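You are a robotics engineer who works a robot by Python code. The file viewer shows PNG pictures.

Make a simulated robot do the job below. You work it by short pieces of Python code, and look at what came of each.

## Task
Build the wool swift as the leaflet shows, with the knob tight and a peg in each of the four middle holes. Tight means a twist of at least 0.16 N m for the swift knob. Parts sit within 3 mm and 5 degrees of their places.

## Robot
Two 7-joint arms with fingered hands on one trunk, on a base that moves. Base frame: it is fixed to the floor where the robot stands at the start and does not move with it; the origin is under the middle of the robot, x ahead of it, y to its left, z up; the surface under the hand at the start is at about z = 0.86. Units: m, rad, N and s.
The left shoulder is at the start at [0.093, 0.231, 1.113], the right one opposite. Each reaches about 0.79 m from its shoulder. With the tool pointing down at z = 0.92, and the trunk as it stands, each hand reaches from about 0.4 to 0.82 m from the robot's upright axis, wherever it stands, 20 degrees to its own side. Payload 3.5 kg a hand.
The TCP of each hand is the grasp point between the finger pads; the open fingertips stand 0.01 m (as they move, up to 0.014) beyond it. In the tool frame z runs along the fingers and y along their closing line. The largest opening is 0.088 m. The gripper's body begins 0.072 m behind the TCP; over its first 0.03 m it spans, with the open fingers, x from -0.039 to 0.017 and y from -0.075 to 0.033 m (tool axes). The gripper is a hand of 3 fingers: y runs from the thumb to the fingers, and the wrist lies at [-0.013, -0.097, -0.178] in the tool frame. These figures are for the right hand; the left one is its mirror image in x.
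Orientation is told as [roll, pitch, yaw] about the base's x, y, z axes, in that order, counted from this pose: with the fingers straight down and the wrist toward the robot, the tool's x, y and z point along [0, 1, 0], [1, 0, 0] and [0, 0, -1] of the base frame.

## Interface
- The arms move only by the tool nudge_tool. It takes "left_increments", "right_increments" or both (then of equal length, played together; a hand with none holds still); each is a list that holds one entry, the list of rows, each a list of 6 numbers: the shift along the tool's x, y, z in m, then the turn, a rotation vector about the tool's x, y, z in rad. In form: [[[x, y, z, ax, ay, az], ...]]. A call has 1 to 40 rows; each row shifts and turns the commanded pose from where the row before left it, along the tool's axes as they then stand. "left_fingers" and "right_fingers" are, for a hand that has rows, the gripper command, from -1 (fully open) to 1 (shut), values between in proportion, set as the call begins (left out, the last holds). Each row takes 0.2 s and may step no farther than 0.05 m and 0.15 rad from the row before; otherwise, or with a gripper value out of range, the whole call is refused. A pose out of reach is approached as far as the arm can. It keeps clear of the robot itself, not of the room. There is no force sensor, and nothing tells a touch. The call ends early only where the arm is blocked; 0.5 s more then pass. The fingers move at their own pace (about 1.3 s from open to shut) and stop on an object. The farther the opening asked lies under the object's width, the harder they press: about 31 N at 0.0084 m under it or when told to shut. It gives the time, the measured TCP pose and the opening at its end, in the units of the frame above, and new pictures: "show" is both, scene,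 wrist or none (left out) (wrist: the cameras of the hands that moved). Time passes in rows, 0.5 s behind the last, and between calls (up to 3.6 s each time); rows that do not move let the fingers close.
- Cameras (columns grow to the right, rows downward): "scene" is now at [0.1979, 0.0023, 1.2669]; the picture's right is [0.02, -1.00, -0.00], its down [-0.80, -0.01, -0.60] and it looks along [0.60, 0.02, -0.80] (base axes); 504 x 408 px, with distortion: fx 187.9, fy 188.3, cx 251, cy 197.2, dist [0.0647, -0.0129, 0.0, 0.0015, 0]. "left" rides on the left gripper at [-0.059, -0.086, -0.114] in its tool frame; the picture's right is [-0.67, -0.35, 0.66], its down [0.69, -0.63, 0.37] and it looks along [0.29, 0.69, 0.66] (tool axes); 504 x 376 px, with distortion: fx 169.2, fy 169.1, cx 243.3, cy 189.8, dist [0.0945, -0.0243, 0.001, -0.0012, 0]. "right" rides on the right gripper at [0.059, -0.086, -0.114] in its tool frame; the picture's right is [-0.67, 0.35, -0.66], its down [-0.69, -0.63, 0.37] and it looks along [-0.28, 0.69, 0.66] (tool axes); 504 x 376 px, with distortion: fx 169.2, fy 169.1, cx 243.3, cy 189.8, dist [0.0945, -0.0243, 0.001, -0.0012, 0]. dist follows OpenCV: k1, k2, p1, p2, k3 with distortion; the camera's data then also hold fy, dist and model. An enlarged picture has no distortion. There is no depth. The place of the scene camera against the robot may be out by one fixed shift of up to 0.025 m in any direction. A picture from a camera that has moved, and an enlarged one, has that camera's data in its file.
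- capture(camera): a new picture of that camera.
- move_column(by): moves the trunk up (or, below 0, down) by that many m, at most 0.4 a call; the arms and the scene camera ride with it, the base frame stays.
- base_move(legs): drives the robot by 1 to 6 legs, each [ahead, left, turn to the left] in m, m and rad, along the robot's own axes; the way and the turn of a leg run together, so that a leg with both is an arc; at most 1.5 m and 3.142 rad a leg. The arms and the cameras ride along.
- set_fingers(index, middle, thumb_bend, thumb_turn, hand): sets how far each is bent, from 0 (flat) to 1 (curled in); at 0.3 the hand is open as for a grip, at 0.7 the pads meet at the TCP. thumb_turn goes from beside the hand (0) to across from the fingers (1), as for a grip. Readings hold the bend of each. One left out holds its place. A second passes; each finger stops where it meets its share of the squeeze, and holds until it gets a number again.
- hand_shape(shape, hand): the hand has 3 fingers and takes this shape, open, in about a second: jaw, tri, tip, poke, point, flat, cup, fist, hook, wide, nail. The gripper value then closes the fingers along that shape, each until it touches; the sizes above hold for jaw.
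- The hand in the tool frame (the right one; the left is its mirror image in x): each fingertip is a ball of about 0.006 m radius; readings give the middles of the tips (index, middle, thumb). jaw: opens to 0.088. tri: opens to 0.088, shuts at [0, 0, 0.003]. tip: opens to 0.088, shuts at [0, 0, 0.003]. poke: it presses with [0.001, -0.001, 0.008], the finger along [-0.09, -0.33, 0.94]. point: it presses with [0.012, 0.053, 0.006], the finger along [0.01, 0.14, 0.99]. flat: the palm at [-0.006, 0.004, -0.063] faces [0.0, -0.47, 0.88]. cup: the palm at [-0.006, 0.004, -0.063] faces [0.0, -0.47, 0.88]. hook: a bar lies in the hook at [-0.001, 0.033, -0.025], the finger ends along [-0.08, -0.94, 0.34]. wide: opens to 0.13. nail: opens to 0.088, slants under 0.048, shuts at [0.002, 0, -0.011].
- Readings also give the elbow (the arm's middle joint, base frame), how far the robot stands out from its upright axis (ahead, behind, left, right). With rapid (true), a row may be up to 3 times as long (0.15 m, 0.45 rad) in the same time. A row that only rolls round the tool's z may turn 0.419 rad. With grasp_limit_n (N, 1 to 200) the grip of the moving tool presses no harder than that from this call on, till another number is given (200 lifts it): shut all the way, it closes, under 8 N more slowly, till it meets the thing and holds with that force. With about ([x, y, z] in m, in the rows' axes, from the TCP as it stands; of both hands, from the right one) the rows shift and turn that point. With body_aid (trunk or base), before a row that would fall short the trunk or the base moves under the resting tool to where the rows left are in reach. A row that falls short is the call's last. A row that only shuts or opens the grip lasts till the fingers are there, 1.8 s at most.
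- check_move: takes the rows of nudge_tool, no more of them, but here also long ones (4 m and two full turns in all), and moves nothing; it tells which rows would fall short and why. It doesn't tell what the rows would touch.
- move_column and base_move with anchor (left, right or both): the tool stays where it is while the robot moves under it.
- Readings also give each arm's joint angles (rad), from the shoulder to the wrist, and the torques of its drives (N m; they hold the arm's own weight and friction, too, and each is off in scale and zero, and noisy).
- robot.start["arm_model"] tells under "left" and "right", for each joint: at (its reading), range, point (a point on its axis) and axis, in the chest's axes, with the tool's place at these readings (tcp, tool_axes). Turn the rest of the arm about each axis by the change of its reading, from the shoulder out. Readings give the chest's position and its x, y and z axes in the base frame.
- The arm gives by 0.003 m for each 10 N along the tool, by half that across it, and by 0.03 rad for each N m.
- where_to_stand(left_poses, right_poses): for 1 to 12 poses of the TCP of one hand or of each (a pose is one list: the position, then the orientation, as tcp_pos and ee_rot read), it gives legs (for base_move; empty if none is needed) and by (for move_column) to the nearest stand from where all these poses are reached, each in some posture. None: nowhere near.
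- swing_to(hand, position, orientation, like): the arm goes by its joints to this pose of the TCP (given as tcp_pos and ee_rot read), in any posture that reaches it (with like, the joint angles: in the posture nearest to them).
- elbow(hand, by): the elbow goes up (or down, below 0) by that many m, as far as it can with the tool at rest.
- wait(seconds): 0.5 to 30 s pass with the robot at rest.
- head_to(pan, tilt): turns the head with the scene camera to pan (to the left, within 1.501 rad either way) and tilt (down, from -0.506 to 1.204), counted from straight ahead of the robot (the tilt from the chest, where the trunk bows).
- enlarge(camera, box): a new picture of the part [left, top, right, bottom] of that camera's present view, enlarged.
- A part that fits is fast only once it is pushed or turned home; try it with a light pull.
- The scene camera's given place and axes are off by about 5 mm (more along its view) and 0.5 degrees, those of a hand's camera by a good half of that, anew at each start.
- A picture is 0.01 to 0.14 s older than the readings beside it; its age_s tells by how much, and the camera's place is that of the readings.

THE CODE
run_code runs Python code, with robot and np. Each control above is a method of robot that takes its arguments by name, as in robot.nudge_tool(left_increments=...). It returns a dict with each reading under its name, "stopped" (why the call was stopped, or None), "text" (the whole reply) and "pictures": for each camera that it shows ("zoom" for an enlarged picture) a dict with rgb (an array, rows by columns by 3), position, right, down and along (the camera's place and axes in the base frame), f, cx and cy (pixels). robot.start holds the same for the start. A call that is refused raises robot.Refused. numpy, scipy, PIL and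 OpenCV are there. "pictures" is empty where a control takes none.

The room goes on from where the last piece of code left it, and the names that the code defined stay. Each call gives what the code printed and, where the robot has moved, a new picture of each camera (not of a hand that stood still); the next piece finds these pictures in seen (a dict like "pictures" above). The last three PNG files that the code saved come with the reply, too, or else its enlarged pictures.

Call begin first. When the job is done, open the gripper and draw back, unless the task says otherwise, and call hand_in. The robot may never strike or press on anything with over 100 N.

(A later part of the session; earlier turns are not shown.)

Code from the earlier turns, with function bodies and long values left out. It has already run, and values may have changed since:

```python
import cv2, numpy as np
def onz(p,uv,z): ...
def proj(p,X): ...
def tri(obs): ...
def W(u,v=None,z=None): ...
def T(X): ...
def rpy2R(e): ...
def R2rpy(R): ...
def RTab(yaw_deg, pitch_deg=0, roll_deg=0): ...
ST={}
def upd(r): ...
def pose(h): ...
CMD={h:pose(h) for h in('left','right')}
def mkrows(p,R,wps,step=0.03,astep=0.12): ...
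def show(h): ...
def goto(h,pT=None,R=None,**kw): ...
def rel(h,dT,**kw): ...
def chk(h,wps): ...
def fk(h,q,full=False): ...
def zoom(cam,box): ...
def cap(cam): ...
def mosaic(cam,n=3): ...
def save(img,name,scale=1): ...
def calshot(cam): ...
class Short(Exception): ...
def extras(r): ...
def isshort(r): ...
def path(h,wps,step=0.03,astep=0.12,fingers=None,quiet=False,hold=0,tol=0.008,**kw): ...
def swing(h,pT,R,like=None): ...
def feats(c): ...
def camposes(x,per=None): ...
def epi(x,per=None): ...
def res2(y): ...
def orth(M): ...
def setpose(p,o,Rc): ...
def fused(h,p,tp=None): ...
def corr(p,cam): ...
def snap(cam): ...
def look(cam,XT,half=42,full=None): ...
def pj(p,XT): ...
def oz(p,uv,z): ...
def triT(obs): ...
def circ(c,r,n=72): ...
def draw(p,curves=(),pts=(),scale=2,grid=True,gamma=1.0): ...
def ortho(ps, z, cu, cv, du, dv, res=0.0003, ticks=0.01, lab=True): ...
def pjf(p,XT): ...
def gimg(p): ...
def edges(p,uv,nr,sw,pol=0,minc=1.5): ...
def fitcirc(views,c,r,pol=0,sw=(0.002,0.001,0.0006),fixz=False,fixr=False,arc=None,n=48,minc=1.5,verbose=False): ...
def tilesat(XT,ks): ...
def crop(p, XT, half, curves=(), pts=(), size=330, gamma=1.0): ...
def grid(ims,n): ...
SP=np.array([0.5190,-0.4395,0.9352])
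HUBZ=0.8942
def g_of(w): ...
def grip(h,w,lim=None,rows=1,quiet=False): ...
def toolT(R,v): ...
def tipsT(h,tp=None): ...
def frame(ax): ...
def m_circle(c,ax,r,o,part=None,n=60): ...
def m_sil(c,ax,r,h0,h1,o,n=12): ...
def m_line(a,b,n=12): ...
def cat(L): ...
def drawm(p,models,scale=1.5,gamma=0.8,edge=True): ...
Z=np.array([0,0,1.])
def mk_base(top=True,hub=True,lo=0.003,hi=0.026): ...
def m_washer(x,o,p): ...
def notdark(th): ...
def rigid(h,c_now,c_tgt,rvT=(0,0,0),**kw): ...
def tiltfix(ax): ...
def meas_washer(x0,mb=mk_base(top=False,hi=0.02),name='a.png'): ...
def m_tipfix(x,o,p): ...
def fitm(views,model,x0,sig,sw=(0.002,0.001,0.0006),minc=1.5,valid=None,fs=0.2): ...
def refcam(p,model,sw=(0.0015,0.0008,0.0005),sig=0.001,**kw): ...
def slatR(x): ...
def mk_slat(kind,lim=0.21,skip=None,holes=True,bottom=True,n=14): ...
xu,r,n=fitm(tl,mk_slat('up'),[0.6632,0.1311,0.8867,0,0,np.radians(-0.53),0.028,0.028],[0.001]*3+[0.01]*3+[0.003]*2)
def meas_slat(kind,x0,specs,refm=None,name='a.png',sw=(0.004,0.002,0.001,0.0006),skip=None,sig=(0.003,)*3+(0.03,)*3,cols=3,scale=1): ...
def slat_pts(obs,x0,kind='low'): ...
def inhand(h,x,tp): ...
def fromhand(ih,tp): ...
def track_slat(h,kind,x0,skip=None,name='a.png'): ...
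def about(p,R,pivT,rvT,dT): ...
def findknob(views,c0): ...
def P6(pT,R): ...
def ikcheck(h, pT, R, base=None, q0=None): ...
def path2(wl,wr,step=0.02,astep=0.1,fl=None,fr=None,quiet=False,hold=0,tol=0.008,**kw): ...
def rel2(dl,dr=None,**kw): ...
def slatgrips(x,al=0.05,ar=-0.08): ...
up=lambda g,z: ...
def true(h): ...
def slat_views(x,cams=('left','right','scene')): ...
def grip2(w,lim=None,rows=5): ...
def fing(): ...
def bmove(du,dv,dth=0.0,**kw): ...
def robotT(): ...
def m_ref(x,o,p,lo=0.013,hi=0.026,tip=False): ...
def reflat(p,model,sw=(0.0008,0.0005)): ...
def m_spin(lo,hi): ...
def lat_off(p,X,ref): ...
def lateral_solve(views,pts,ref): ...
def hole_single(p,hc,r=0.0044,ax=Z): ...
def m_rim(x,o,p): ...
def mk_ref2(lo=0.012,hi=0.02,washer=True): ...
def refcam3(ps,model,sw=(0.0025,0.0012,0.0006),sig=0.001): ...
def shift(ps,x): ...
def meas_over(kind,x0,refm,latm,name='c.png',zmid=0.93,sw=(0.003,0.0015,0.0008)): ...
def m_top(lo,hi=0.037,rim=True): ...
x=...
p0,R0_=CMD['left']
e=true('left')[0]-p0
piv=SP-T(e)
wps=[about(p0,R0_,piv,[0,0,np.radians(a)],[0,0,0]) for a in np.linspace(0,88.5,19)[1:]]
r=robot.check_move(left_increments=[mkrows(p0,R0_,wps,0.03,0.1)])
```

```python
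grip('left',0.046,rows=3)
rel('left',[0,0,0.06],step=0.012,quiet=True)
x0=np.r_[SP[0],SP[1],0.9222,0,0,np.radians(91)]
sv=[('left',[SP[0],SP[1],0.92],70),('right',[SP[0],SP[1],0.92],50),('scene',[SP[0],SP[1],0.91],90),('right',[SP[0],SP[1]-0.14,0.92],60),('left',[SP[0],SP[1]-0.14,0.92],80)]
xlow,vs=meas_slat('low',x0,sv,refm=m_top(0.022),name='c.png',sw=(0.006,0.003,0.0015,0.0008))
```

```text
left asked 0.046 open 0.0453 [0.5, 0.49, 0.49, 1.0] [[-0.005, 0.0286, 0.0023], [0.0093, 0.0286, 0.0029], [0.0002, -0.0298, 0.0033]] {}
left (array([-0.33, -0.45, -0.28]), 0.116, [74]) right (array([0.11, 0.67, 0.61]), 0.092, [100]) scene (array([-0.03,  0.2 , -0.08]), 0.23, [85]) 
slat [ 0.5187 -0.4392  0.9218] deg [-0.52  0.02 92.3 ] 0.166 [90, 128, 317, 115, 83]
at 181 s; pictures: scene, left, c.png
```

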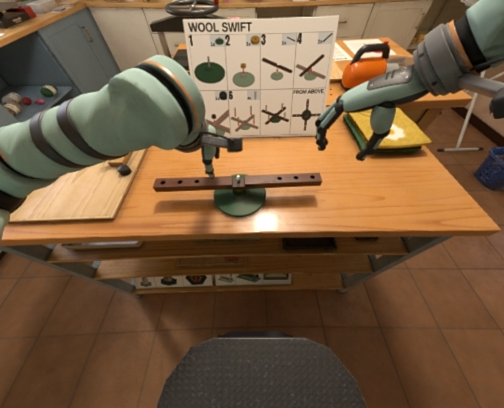

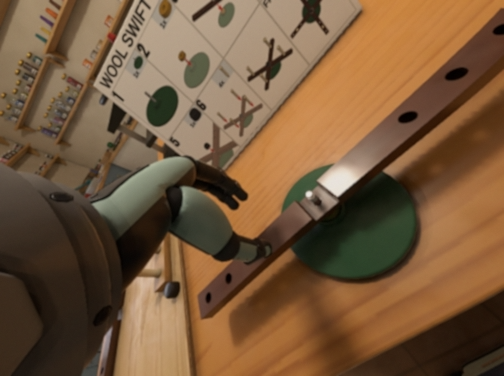

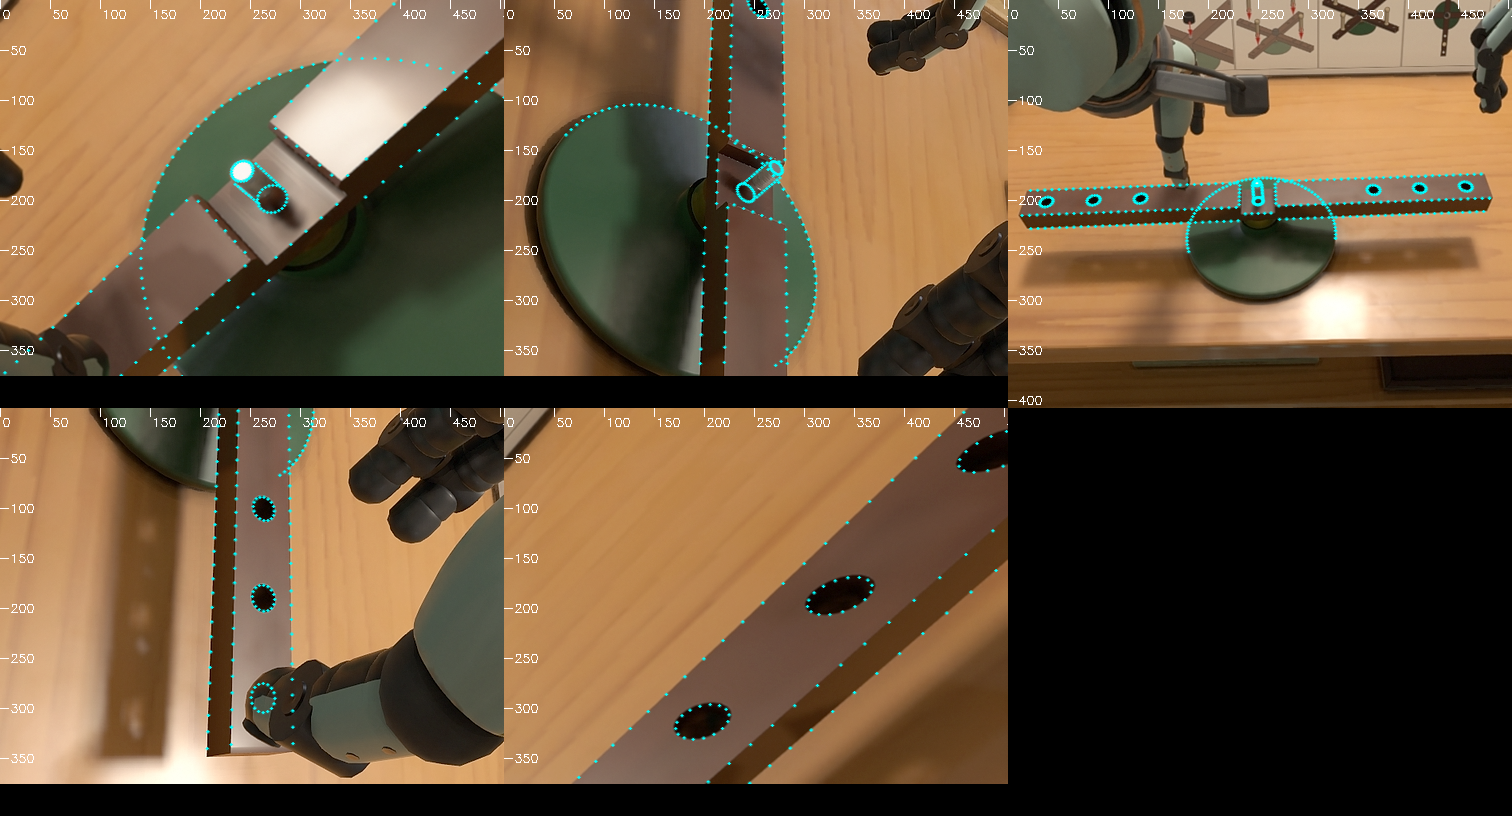

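```python
rel('left',[0,0,0.09],quiet=True)
path2([(W(0.58,-0.36,1.08),RTab(-80))],[(W(0.48,-0.58,1.08),RTab(80))],step=0.03,astep=0.12,fl=g_of(0.04),fr=g_of(0.04))
bmove(0.0,0.055-robotT()[1]); bmove(0.098-robotT()[0],0)
xu=np.r_[xu[:2],0.8855,0,0,xu[5]]
gL,RL,gR,RR=slatgrips(xu)
path2([(up(gL,1.0),RL),(up(gL,0.92),RL)],[(up(gR,1.0),RR),(up(gR,0.92),RR)],step=0.025)
x,vs=meas_slat('up',xu,slat_views(xu),sw=(0.003,0.0015,0.0008),name='c.png')
a=look('left',[0.66,0.155,0.875],half=50); b=look('scene',[0.50,0.15,0.875]); c=look('scene',[0.80,0.15,0.875])
save(grid([draw(q,scale=1.3,gamma=0.8) for q in (a,b,c)],3),'b.png')
```

```text
left T [ 0.5804 -0.3588  1.0779] rpy [ -0.17  -0.11 -80.04] open 0.0408 err mm [ 0.4  1.2 -2.1] rot [-0.14  0.15 -0.04] q [1.424, 0.63, -0.215, 1.405, 2.351, -2.386, 0.412]
right T [ 0.4773 -0.578   1.0794] rpy [-0.17  0.06 79.76] open 0.0402 err mm [-2.7  2.  -0.6] rot [-0.09 -0.16 -0.24] q [1.522, 1.058, -0.66, 1.895, 2.386, -1.705, 0.363]
robot [0.0232 0.0541] -0.01 None {}
robot [0.0928 0.0525] -0.006 None {}
left T [0.714  0.1308 0.9176] rpy [  0.06   0.06 -90.41] open 0.0408 err mm [ 0.6  0.  -2.4] rot [ 0.06 -0.06  0.05] q [1.29, 0.304, -0.089, 1.047, 1.852, -2.238, -0.227]
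right T [0.5842 0.1353 0.9176] rpy [-0.23  0.34 89.04] open 0.0402 err mm [ 0.7  3.5 -2.4] rot [-0.35 -0.22 -0.5 ] q [1.428, 0.449, -0.89, 1.548, 1.873, -1.492, 0.126]
slat [0.6646 0.1319 0.8849] deg [-0.04 -0.02 -0.48] 0.238 [70, 89, 102, 114, 225]
at 193 s; pictures: scene, right, left, c.png, b.png
```

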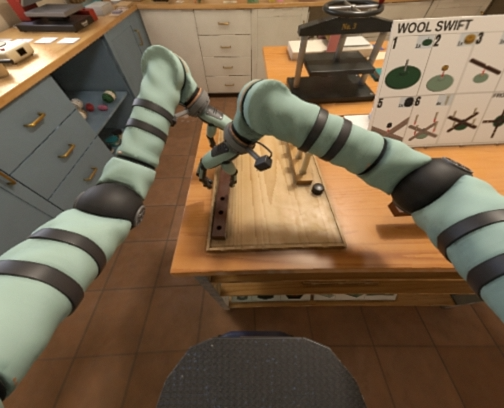

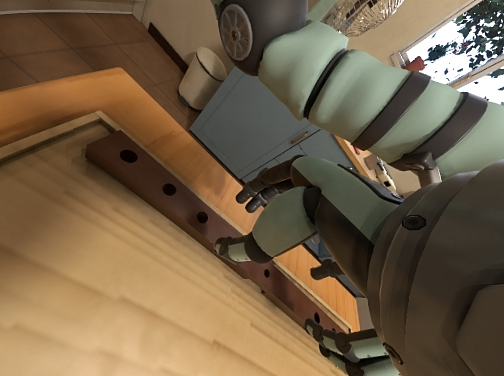

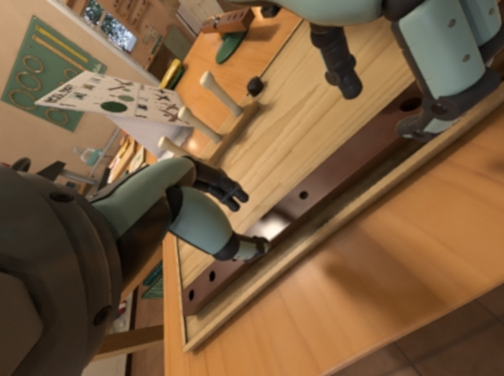

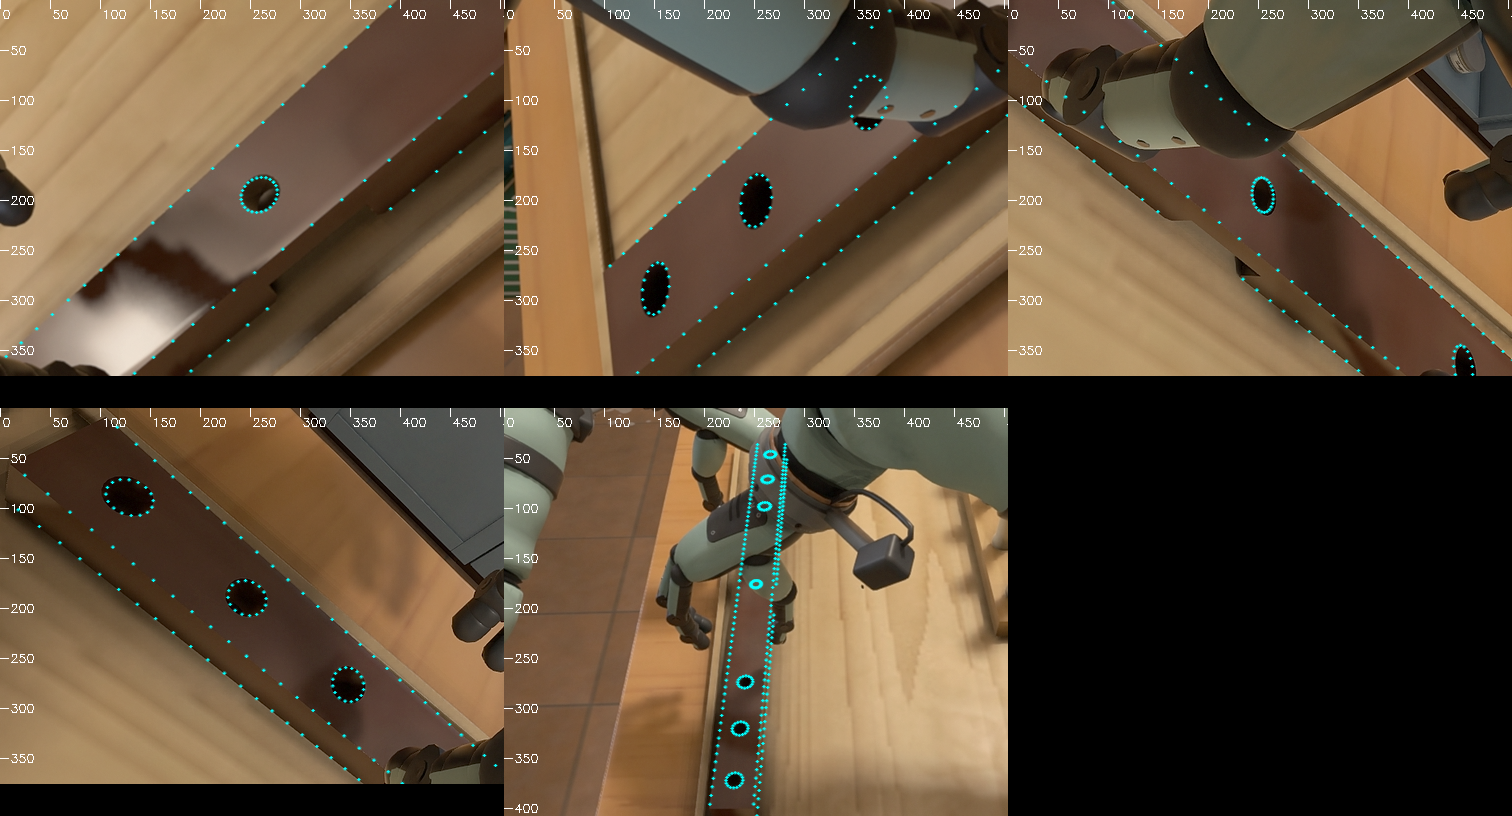

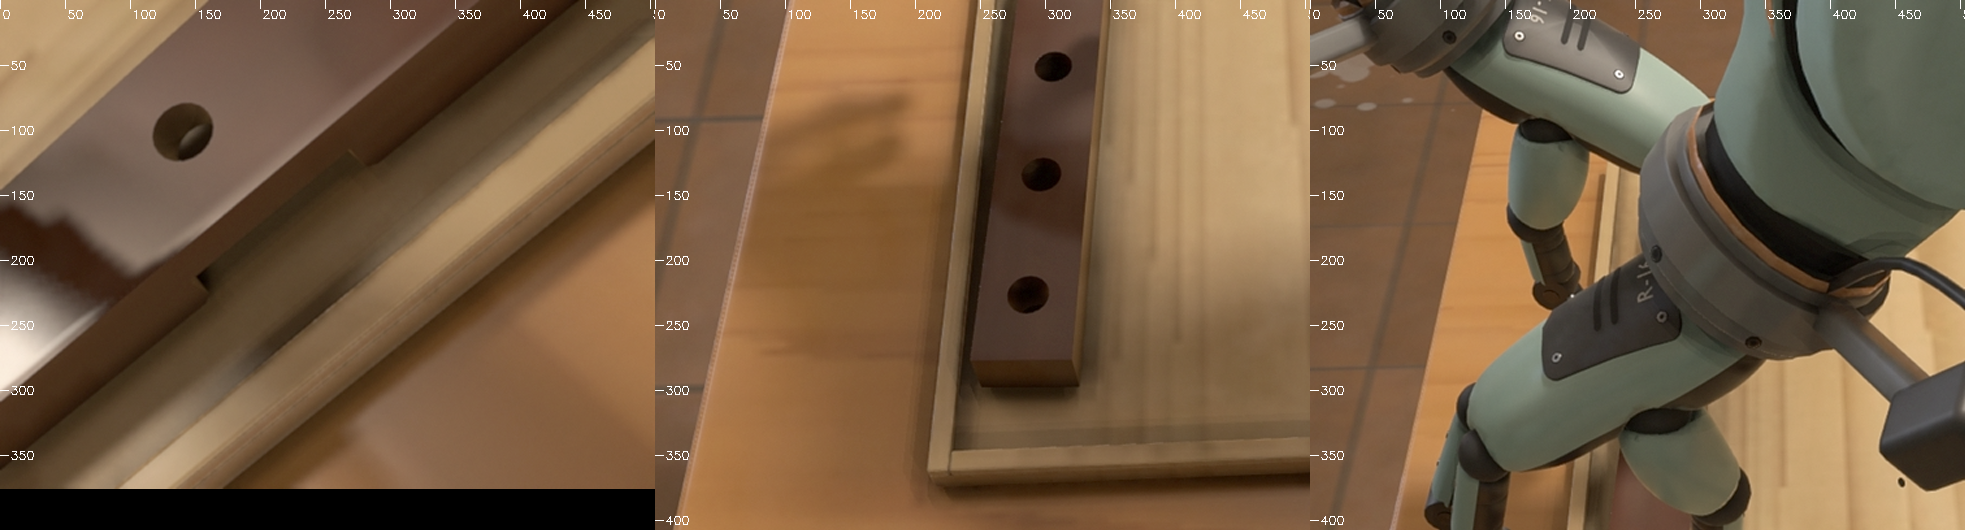

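```python
for z in(0.870,0.873,0.876,0.879):
    A=[oz(a,uv,z)[:2] for uv in[(200,289),(400,143)]]; B=[oz(b,uv,z)[:2] for uv in[(228,345),(250,20)]]
    Ao=[oz(a,uv,z)[:2] for uv in[(200,327),(400,175)]]; Bo=[oz(b,uv,z)[:2] for uv in[(211,360),(239,20)]]
    print(z,'inner',A,B,'outer',Ao,Bo)
save(np.hstack([ortho([a],0.873,0.66,0.15,0.03,0.025,res=0.0001,ticks=0.005),ortho([b],0.873,0.475,0.15,0.03,0.025,res=0.0001,ticks=0.005),ortho([b],0.873,0.545,0.15,0.03,0.025,res=0.0001,ticks=0.005)]),'b.png')
```

```text
0.87 inner [array([0.6802, 0.1604]), array([0.6384, 0.162 ])] [array([0.4449, 0.153 ]), array([0.5925, 0.1613])] outer [array([0.6845, 0.1657]), array([0.6422, 0.166 ])] [array([0.4394, 0.1584]), array([0.5926, 0.1661])]
0.873 inner [array([0.6797, 0.1616]), array([0.6386, 0.1631])] [array([0.4437, 0.1523]), array([0.5901, 0.1606])] outer [array([0.6839, 0.1667]), array([0.6424, 0.1671])] [array([0.4382, 0.1576]), array([0.5902, 0.1653])]
0.876 inner [array([0.6792, 0.1627]), array([0.6389, 0.1642])] [array([0.4424, 0.1516]), array([0.5878, 0.1598])] outer [array([0.6834, 0.1678]), array([0.6426, 0.1681])] [array([0.4371, 0.1569]), array([0.5879, 0.1645])]
0.879 inner [array([0.6787, 0.1638]), array([0.6392, 0.1653])] [array([0.4412, 0.1509]), array([0.5854, 0.159 ])] outer [array([0.6828, 0.1688]), array([0.6428, 0.1691])] [array([0.4359, 0.1561]), array([0.5855, 0.1637])]
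at 193 s; pictures: b.png
```

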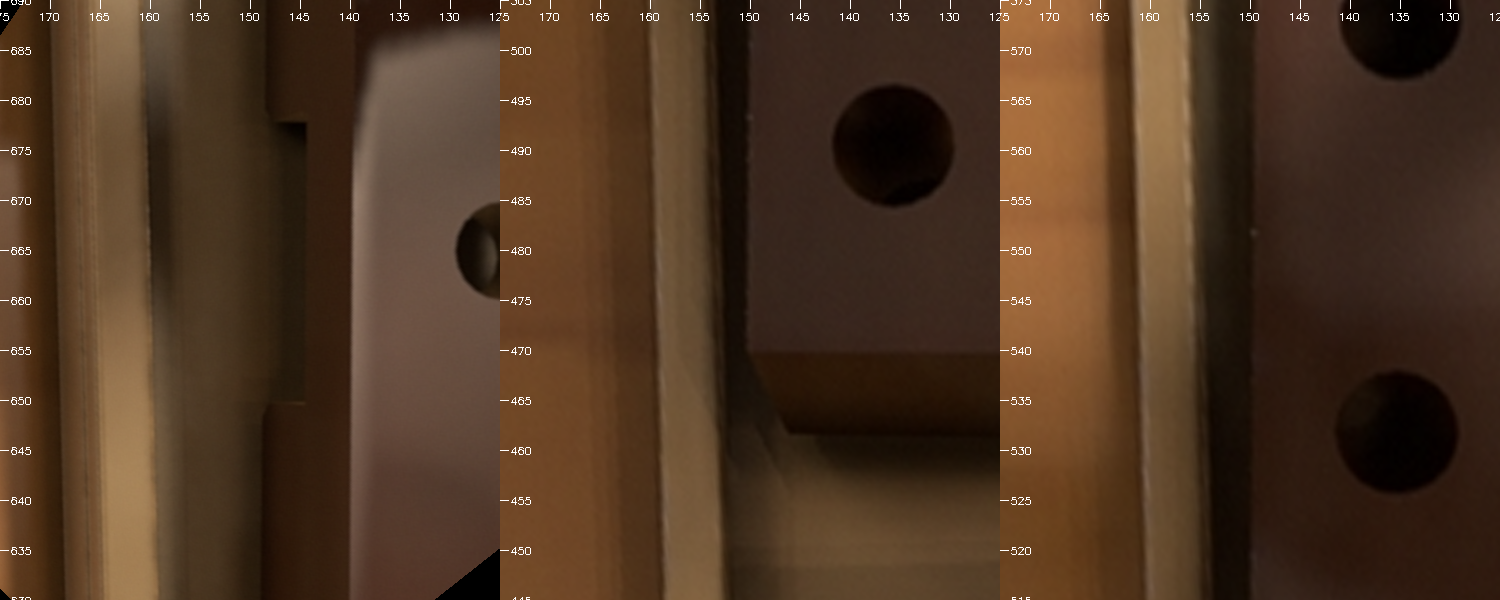

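```python
xu=x.copy(); xu[3:5]=0; gL,RL,gR,RR=slatgrips(xu)
grip2(0.037,rows=2)
def settle2(tl,tr,RL,RR,step=0.006,n=1):
    for i in range(n):
        eL=true('left')[0]-CMD['left'][0]; eR=true('right')[0]-CMD['right'][0]
        path2([(tl-eL,RL)],[(tr-eR,RR)],step=step,quiet=True)
    print('L',(T(true('left')[0]-tl)*1000).round(1),'R',(T(true('right')[0]-tr)*1000).round(1))
settle2(up(gL,0.897),up(gR,0.897),RL,RR,step=0.01)
settle2(up(gL,0.8818),up(gR,0.8818),RL,RR,step=0.005)
a=look('left',gR+[0,0.02,-0.008],half=60); b=look('left',gL,half=50); c=look('scene',gR)
save(grid([draw(q,scale=1.2,gamma=0.7) for q in (a,b,c)],3),'b.png'); fing()
```

```text
left 0.0365 [[-0.0051, 0.0245, 0.0029], [0.0086, 0.0239, 0.0027], [-0.0002, -0.0248, 0.0025]]
right 0.037 [[0.005, 0.0253, 0.003], [-0.01, 0.0244, 0.0031], [0.0007, -0.0243, 0.0021]]
L [ 0.7 -1.3  1.2] R [ 1.1 -0.6  1.3]
L [1.4 1.4 0.5] R [-0.4  0.8 -0.5]
left 0.037 [[-0.0051, 0.0245, 0.0029], [0.0086, 0.0239, 0.0027], [-0.0002, -0.0248, 0.0025]]
right 0.0371 [[0.005, 0.0253, 0.003], [-0.01, 0.0244, 0.0031], [0.0007, -0.0243, 0.0021]]
at 196 s; pictures: scene, right, left, b.png
```

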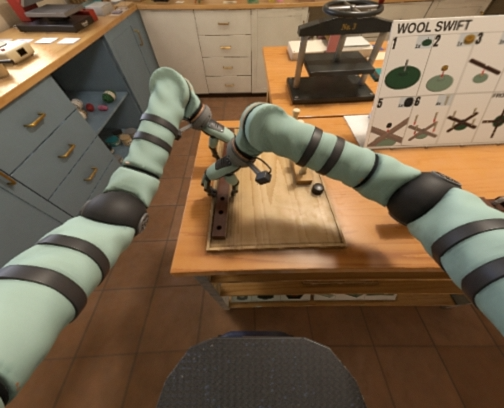

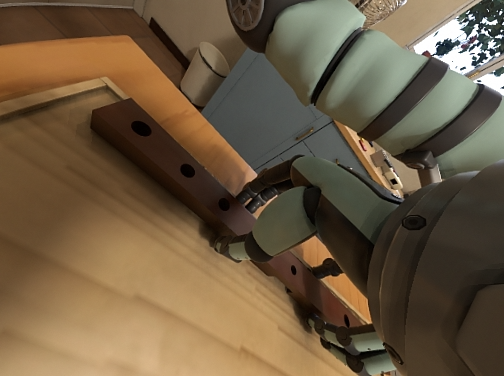

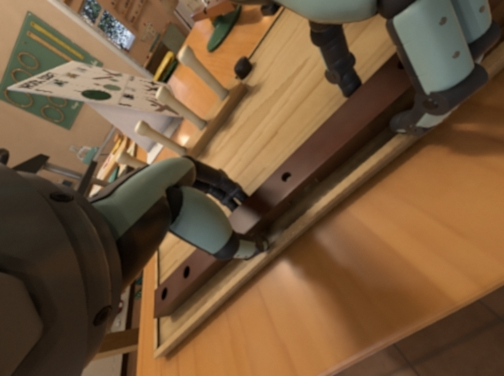

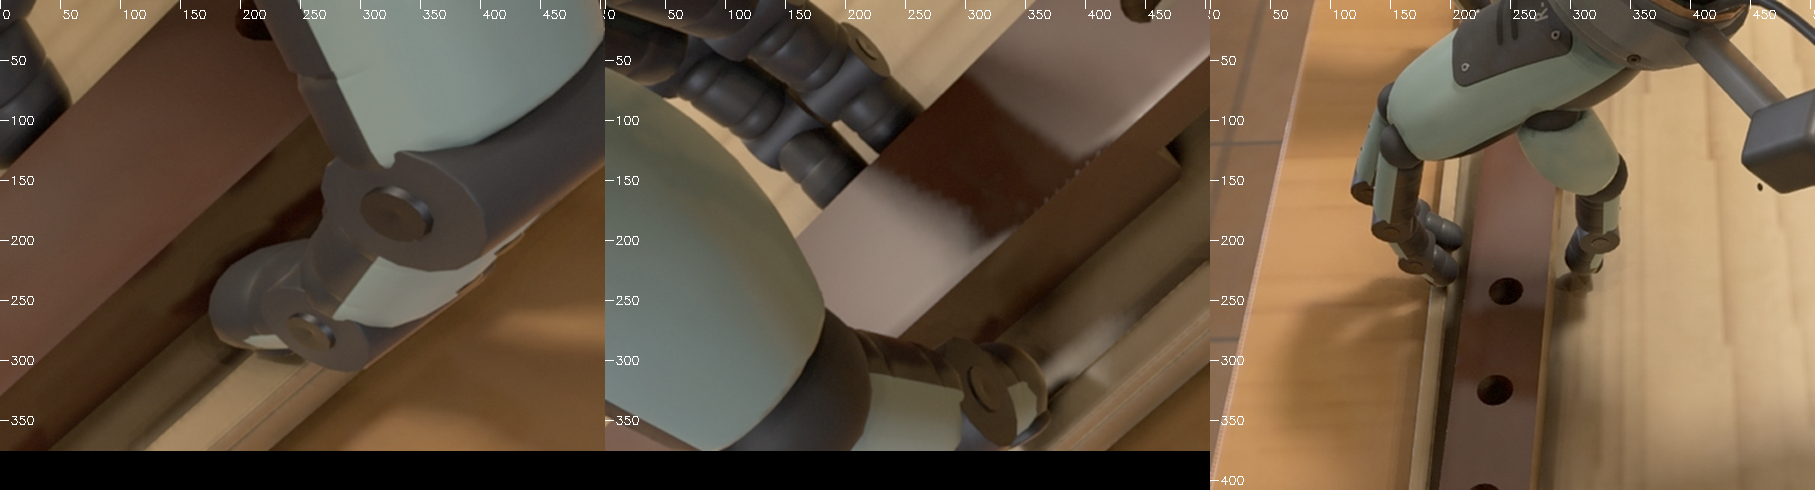

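```python
grip2(0.018,lim=16)
ok=all(0.020<ST[h+'_opening']<0.026 for h in('left','right'))
if ok:
    rel2([0,-0.002,0.015],step=0.004,quiet=True); fing()
    x0=xu+np.r_[0,-0.002,0.015,0,0,0]
    x,vs=meas_slat('up',x0,slat_views(x0),sw=(0.003,0.0015,0.0008),name='c.png')
    IHL=inhand('left',x,vs[0]['tool']); IHR=inhand('right',x,vs[2]['tool']); print(IHL[0],IHR[0])
```

```text
left 0.0216 [[-0.0056, 0.0162, 0.0028], [0.01, 0.0175, 0.003], [0.0002, -0.0172, 0.0027]]
right 0.0232 [[0.005, 0.0149, 0.0034], [-0.0101, 0.0165, 0.0033], [-0.0007, -0.0181, 0.0021]]
left 0.0217 [[-0.0056, 0.0162, 0.0028], [0.01, 0.0175, 0.003], [0.0002, -0.0185, 0.0017]]
right 0.0232 [[0.005, 0.0149, 0.0034], [-0.0101, 0.0165, 0.0033], [-0.0007, -0.0181, 0.0021]]
slat [0.6649 0.1311 0.9005] deg [ 0.28 -0.36  1.31] 0.292 [57, 40, 86, 100, 224]
[-0.051   0.0003 -0.0045] [-0.0806  0.0019 -0.0048]
at 199 s; pictures: scene, right, left, c.png
```

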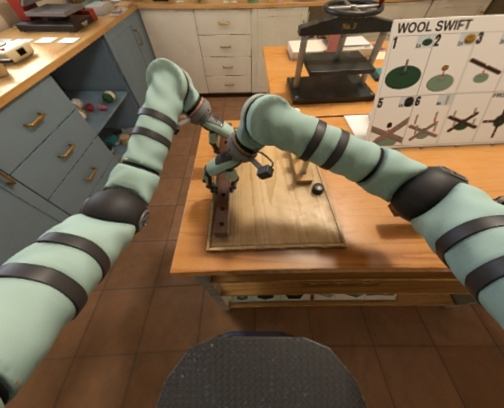

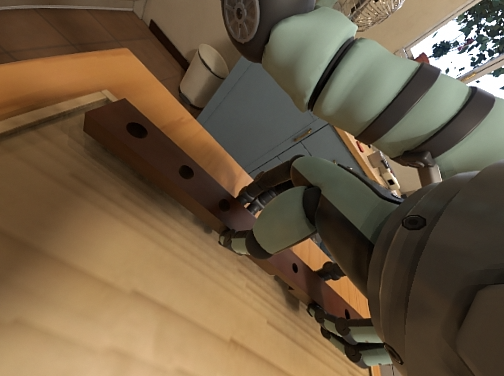

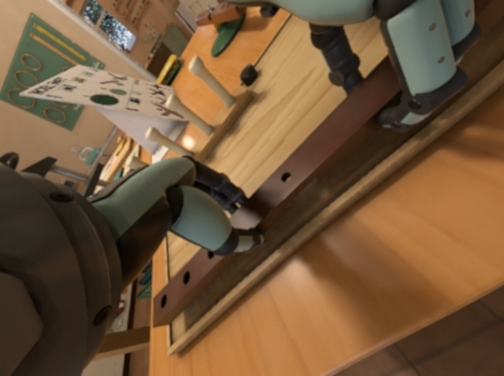

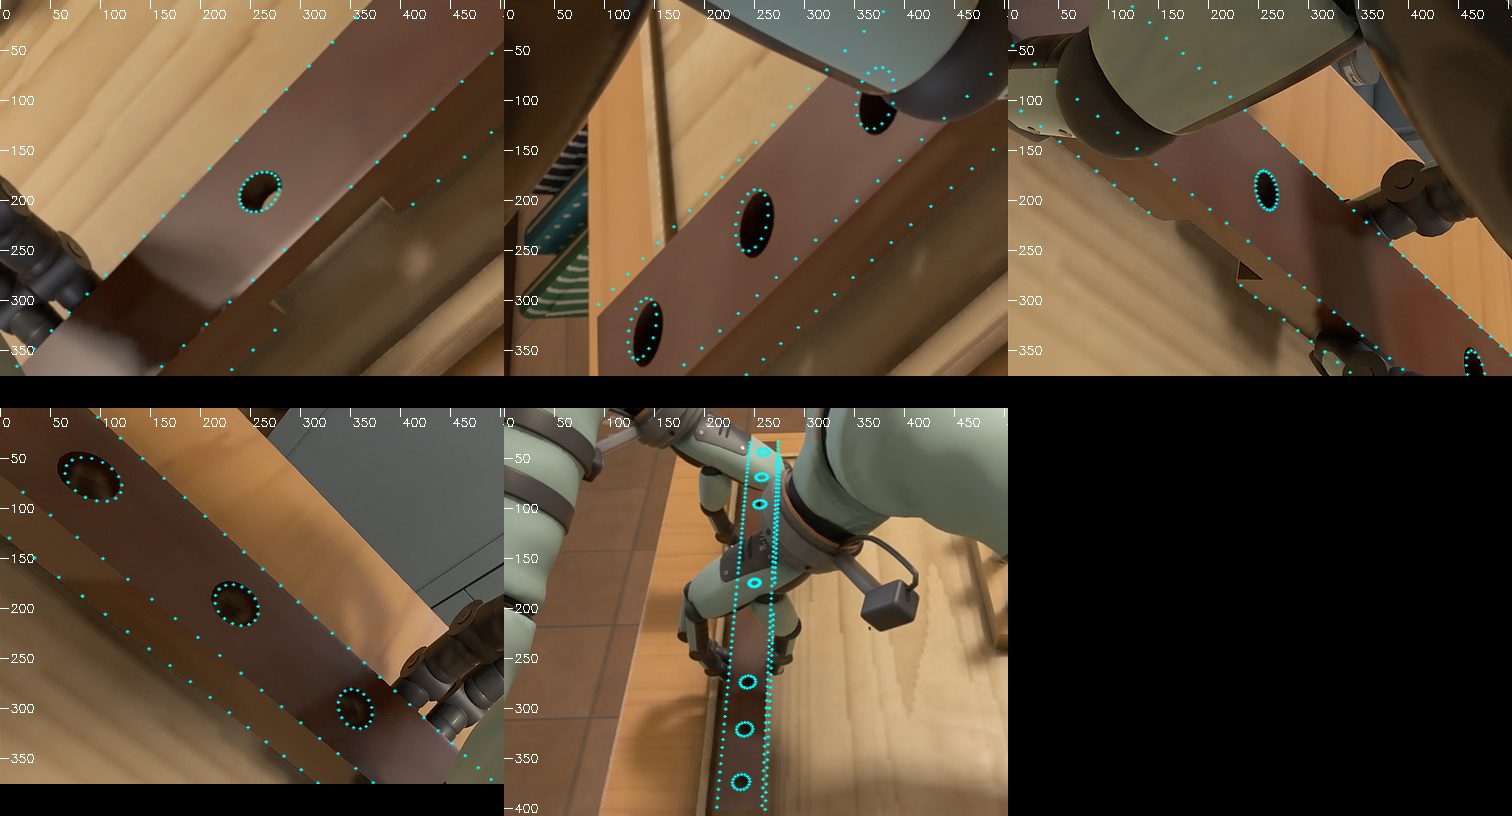

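```python
rel2([0,0,0.118],step=0.015,quiet=True)
rel2([-0.07,-0.035,0],step=0.015,quiet=True); fing()
x0=fromhand(IHL,pose('left')); print(x0)
bmove(SP[0]-x0[0],0.0)
x0=fromhand(IHL,pose('left')); print(x0)
assert x0[0]<0.535 and x0[2]>1.0
bmove(0.0,SP[1]-x0[1]); fing()
x0=fromhand(IHL,pose('left')); print(x0,fromhand(IHR,pose('right')))
rel2([SP[0]-x0[0],SP[1]-x0[1],0.975-x0[2]],step=0.012,quiet=True); fing()
x0=fromhand(IHL,pose('left')); print(x0)
mid=np.array([SP[0],SP[1],0.94])
vs=[look('left',mid,half=70),look('right',mid,half=60),look('scene',mid,half=90)]
save(grid([drawm(q,[(m_top(0.022),np.zeros(3)),(mk_slat('up',n=30),x0),(mk_slat('low',n=30),xlow)],scale=1.3) for q in vs],2),'c.png')
```

```text
left 0.0221 [[-0.0061, 0.0175, 0.0027], [0.0085, 0.0169, 0.0028], [-0.0001, -0.0179, 0.0019]]
right 0.0225 [[0.005, 0.0149, 0.0034], [-0.0089, 0.017, 0.0027], [0.0012, -0.0192, 0.0016]]
[ 0.5943  0.0974  1.019   0.0064 -0.0061  0.0242]
robot [0.0229 0.0521] -0.008 None {}
[ 0.52    0.097   1.019   0.0046 -0.0021  0.0242]
robot [ 0.0236 -0.4859] 0.007 None {}
left 0.0217 [[-0.005, 0.017, 0.0041], [0.0085, 0.0169, 0.0028], [-0.0006, -0.0186, 0.0023]]
right 0.0225 [[0.005, 0.0149, 0.0034], [-0.0089, 0.017, 0.0027], [0.0012, -0.0192, 0.0016]]
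[ 0.5231 -0.43    1.0198  0.0045 -0.0051  0.0392] [ 0.5233 -0.4315  1.0189  0.006  -0.0056  0.0399]
left 0.0217 [[-0.005, 0.017, 0.0041], [0.0085, 0.0169, 0.0028], [-0.0005, -0.0197, 0.0034]]
right 0.0223 [[0.005, 0.0149, 0.0034], [-0.0089, 0.017, 0.0027], [0.0012, -0.0192, 0.0016]]
[ 0.5195 -0.4403  0.9748  0.0045 -0.0051  0.0392]
at 209 s; pictures: scene, right, left, c.png
```

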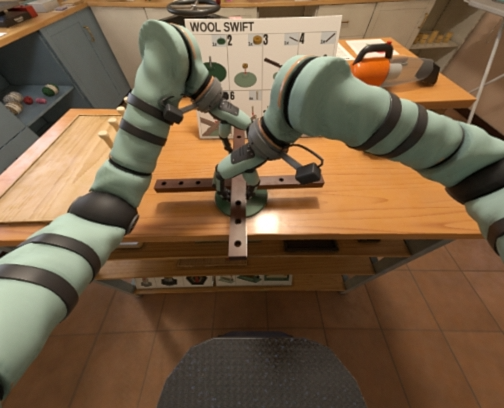

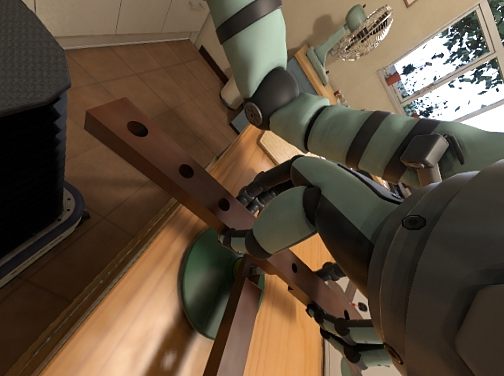

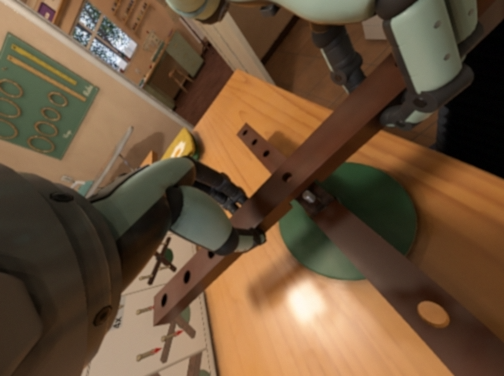

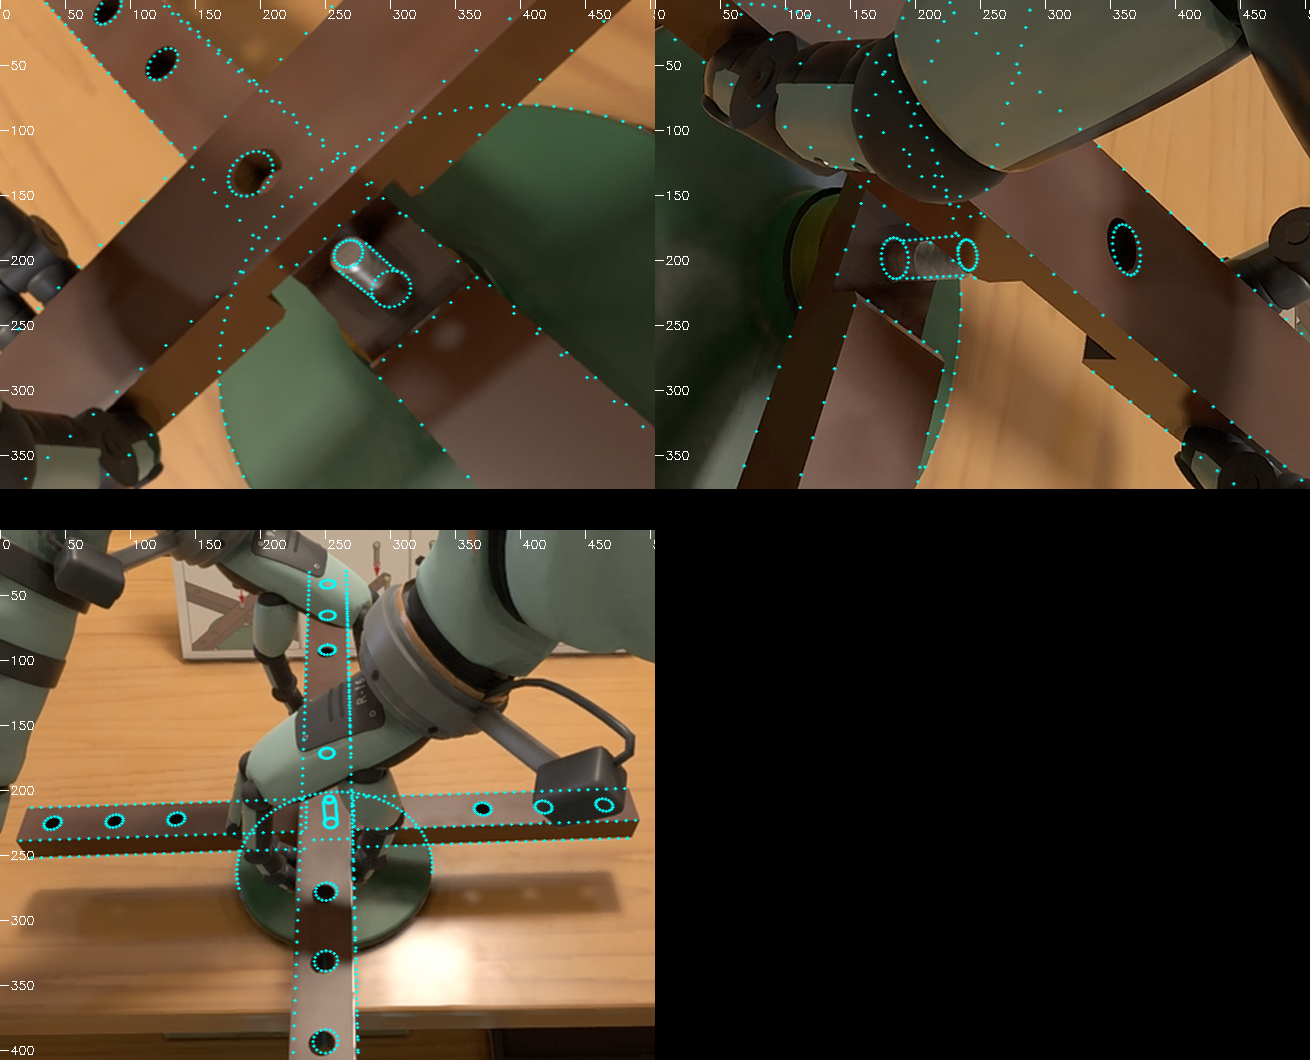

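```python
def mk_ref3(lo=0.021,hi=0.032,xlow_=None,skip=None):
    ms=mk_slat('low',n=25,skip=skip)
    def m(x,o,p):
        c=np.array([SP[0],SP[1],HUBZ])+x[:3]
        L=[m_circle(c+[0,0,0.8689-HUBZ],Z,0.0695,o,part=(1.35,2*np.pi-1.35),n=70),ms(np.r_[xlow[:3]+x[:3],xlow[3:]],o,p)]
        if hi>lo: L.append(m_sil(c,Z,0.0039,lo,hi,o,n=10))
        return cat(L)
    return m
x,d,vs=meas_over('up',x0,mk_ref3(),m_spin(0.021,0.037),zmid=0.945,name='b.png')
def fix2(x,d,dz,yaw_t=None,pitch_t=0.0,al=0.05,ar=-0.08,gain=1.0,**kw):
    dyaw=0 if yaw_t is None else (yaw_t-x[5]); dp=-(pitch_t-x[4])
    b=np.array([-d[0],-d[1],dz])
    return rel2(b+gain*al*np.array([0,dyaw,dp]),b+gain*ar*np.array([0,dyaw,dp]),quiet=True,**kw)
fix2(x,d,0.956-x[2],xlow[5]-np.pi/2,step=0.005)
x,d,vs=meas_over('up',np.r_[SP[0],SP[1],0.956,x[3],0,xlow[5]-np.pi/2],mk_ref3(hi=0.026),m_spin(0.021,0.028),zmid=0.935)
```

```text
left [-0.12  0.16  0.83] 0.256 [104, 208] (np.float64(-0.25), 0.157, [40]) 
right [ 0.14 -0.56 -0.21] 0.221 [91, 151] (np.float64(0.08), 0.097, [34]) 
slat [ 0.5182 -0.4393  0.9745] deg [-0.14  0.18  2.15] 0.12 [63, 76, 100, 118]
hole off mm: slat fit [-0.85  0.15 39.3 ]  lateral [-0.79  0.13]
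left [ 0.   -0.09 -1.21] 0.213 [98, 191] (np.float64(-0.25), 0.194, [40]) 
right [ 0.41 -1.72  0.13] 0.179 [56, 88] (np.float64(0.07), 0.12, [15]) 
slat [ 0.5189 -0.4393  0.9552] deg [-0.31  0.56  2.41] 0.076 [61, 72, 101, 118]
hole off mm: slat fit [-0.1   0.19 20.04]  lateral [-0.25 -0.05]
at 211 s; pictures: scene, right, left, b.png, c.png
```

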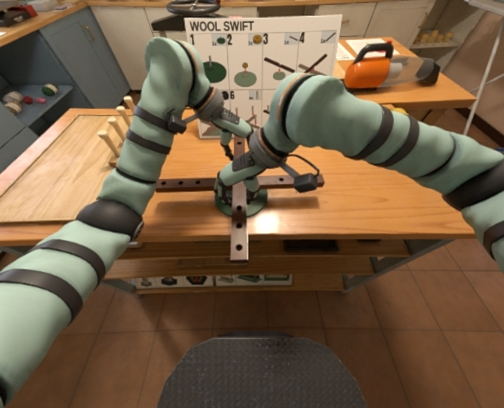

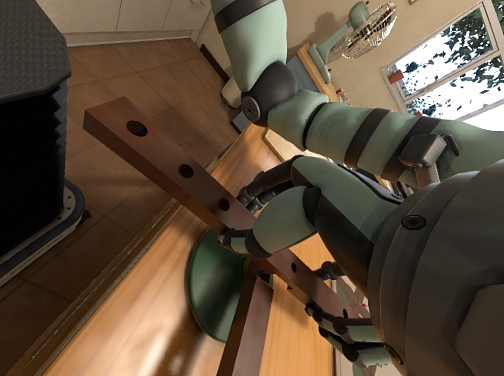

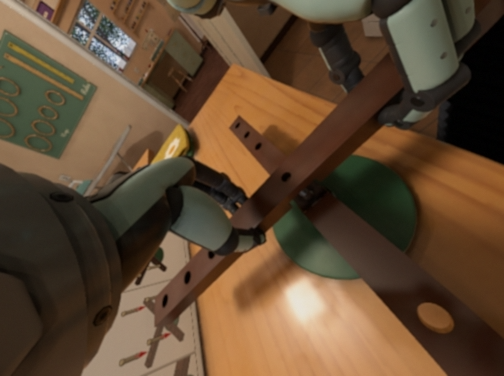

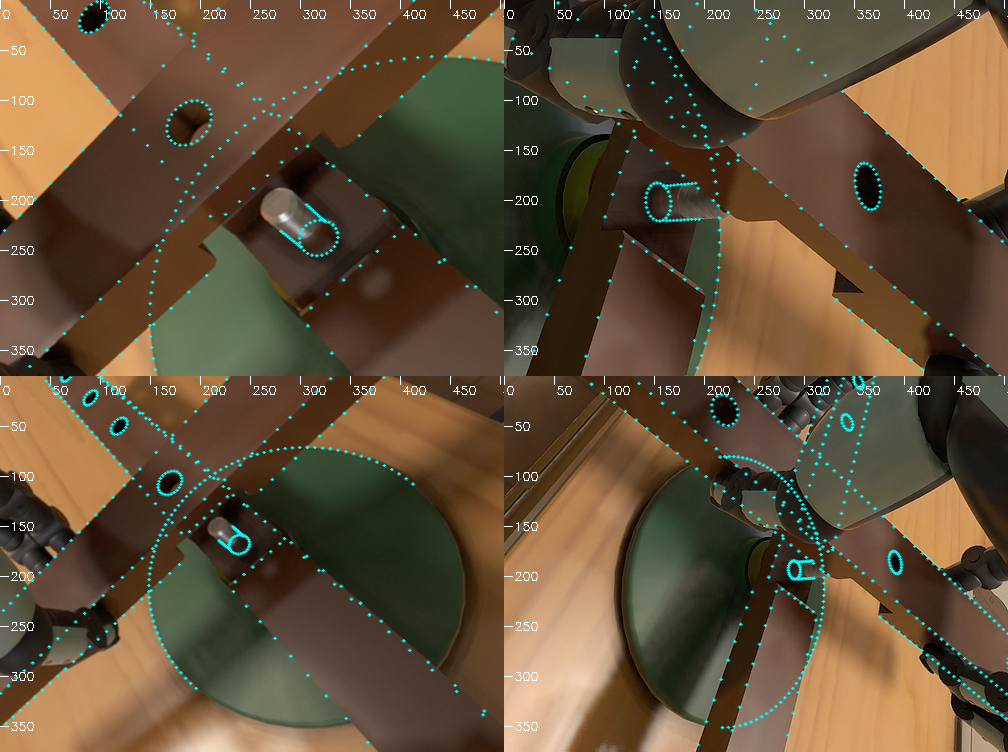

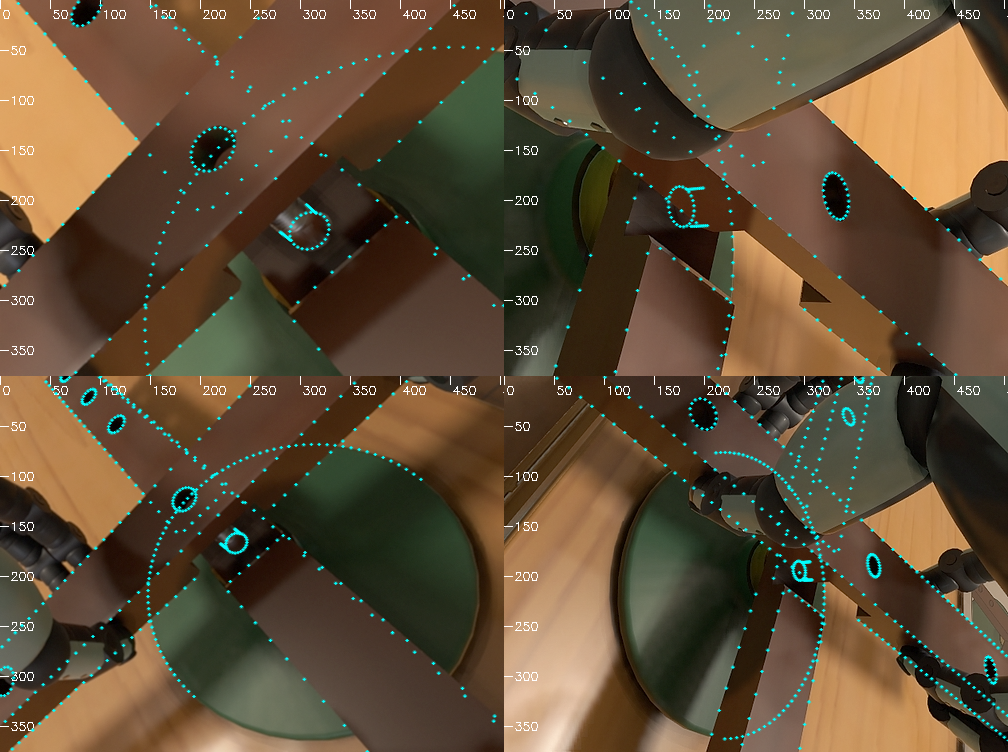

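```python
yt=xlow[5]-np.pi/2
fix2(x,d,0.9468-x[2],yt,gain=0.5,step=0.003)
x,d,vs=meas_over('up',np.r_[SP[0],SP[1],0.9468,x[3],0,yt],mk_ref3(hi=0.0),None,zmid=0.93,name='b.png')
if np.abs(d).max()<0.0008:
    fix2(x,d,0.9375-x[2],yt,gain=0.5,step=0.002); fing()
    x,d,vs=meas_over('up',np.r_[SP[0],SP[1],0.9375,x[3],0,yt],mk_ref3(hi=0.0),None,zmid=0.93)
```

```text
left [0.36 0.79 0.53] 0.2 [73, 163] 
right [ 0.49 -0.46 -0.8 ] 0.191 [32, 56] 
slat [ 0.5192 -0.4399  0.9473] deg [-0.24  0.41  2.33] 0.089 [63, 75, 104, 117]
hole off mm: slat fit [ 0.17 -0.38 12.09]  lateral [ 0.26 -0.43]
left 0.022 [[-0.005, 0.017, 0.0041], [0.0085, 0.0169, 0.0028], [-0.0005, -0.0197, 0.0034]]
right 0.0223 [[0.005, 0.0149, 0.0034], [-0.0089, 0.017, 0.0027], [0.0012, -0.0192, 0.0016]]
left [ 1.15  0.62 -0.35] 0.348 [59, 147] 
right [ 0.59 -0.57 -0.5 ] 0.232 [28, 56] 
slat [ 0.5191 -0.44    0.9373] deg [-0.22  0.07  2.44] 0.091 [63, 78, 103, 118]
hole off mm: slat fit [ 0.06 -0.54  2.07]  lateral [ 0.14 -0.52]
at 213 s; pictures: scene, right, left, b.png, c.png
```

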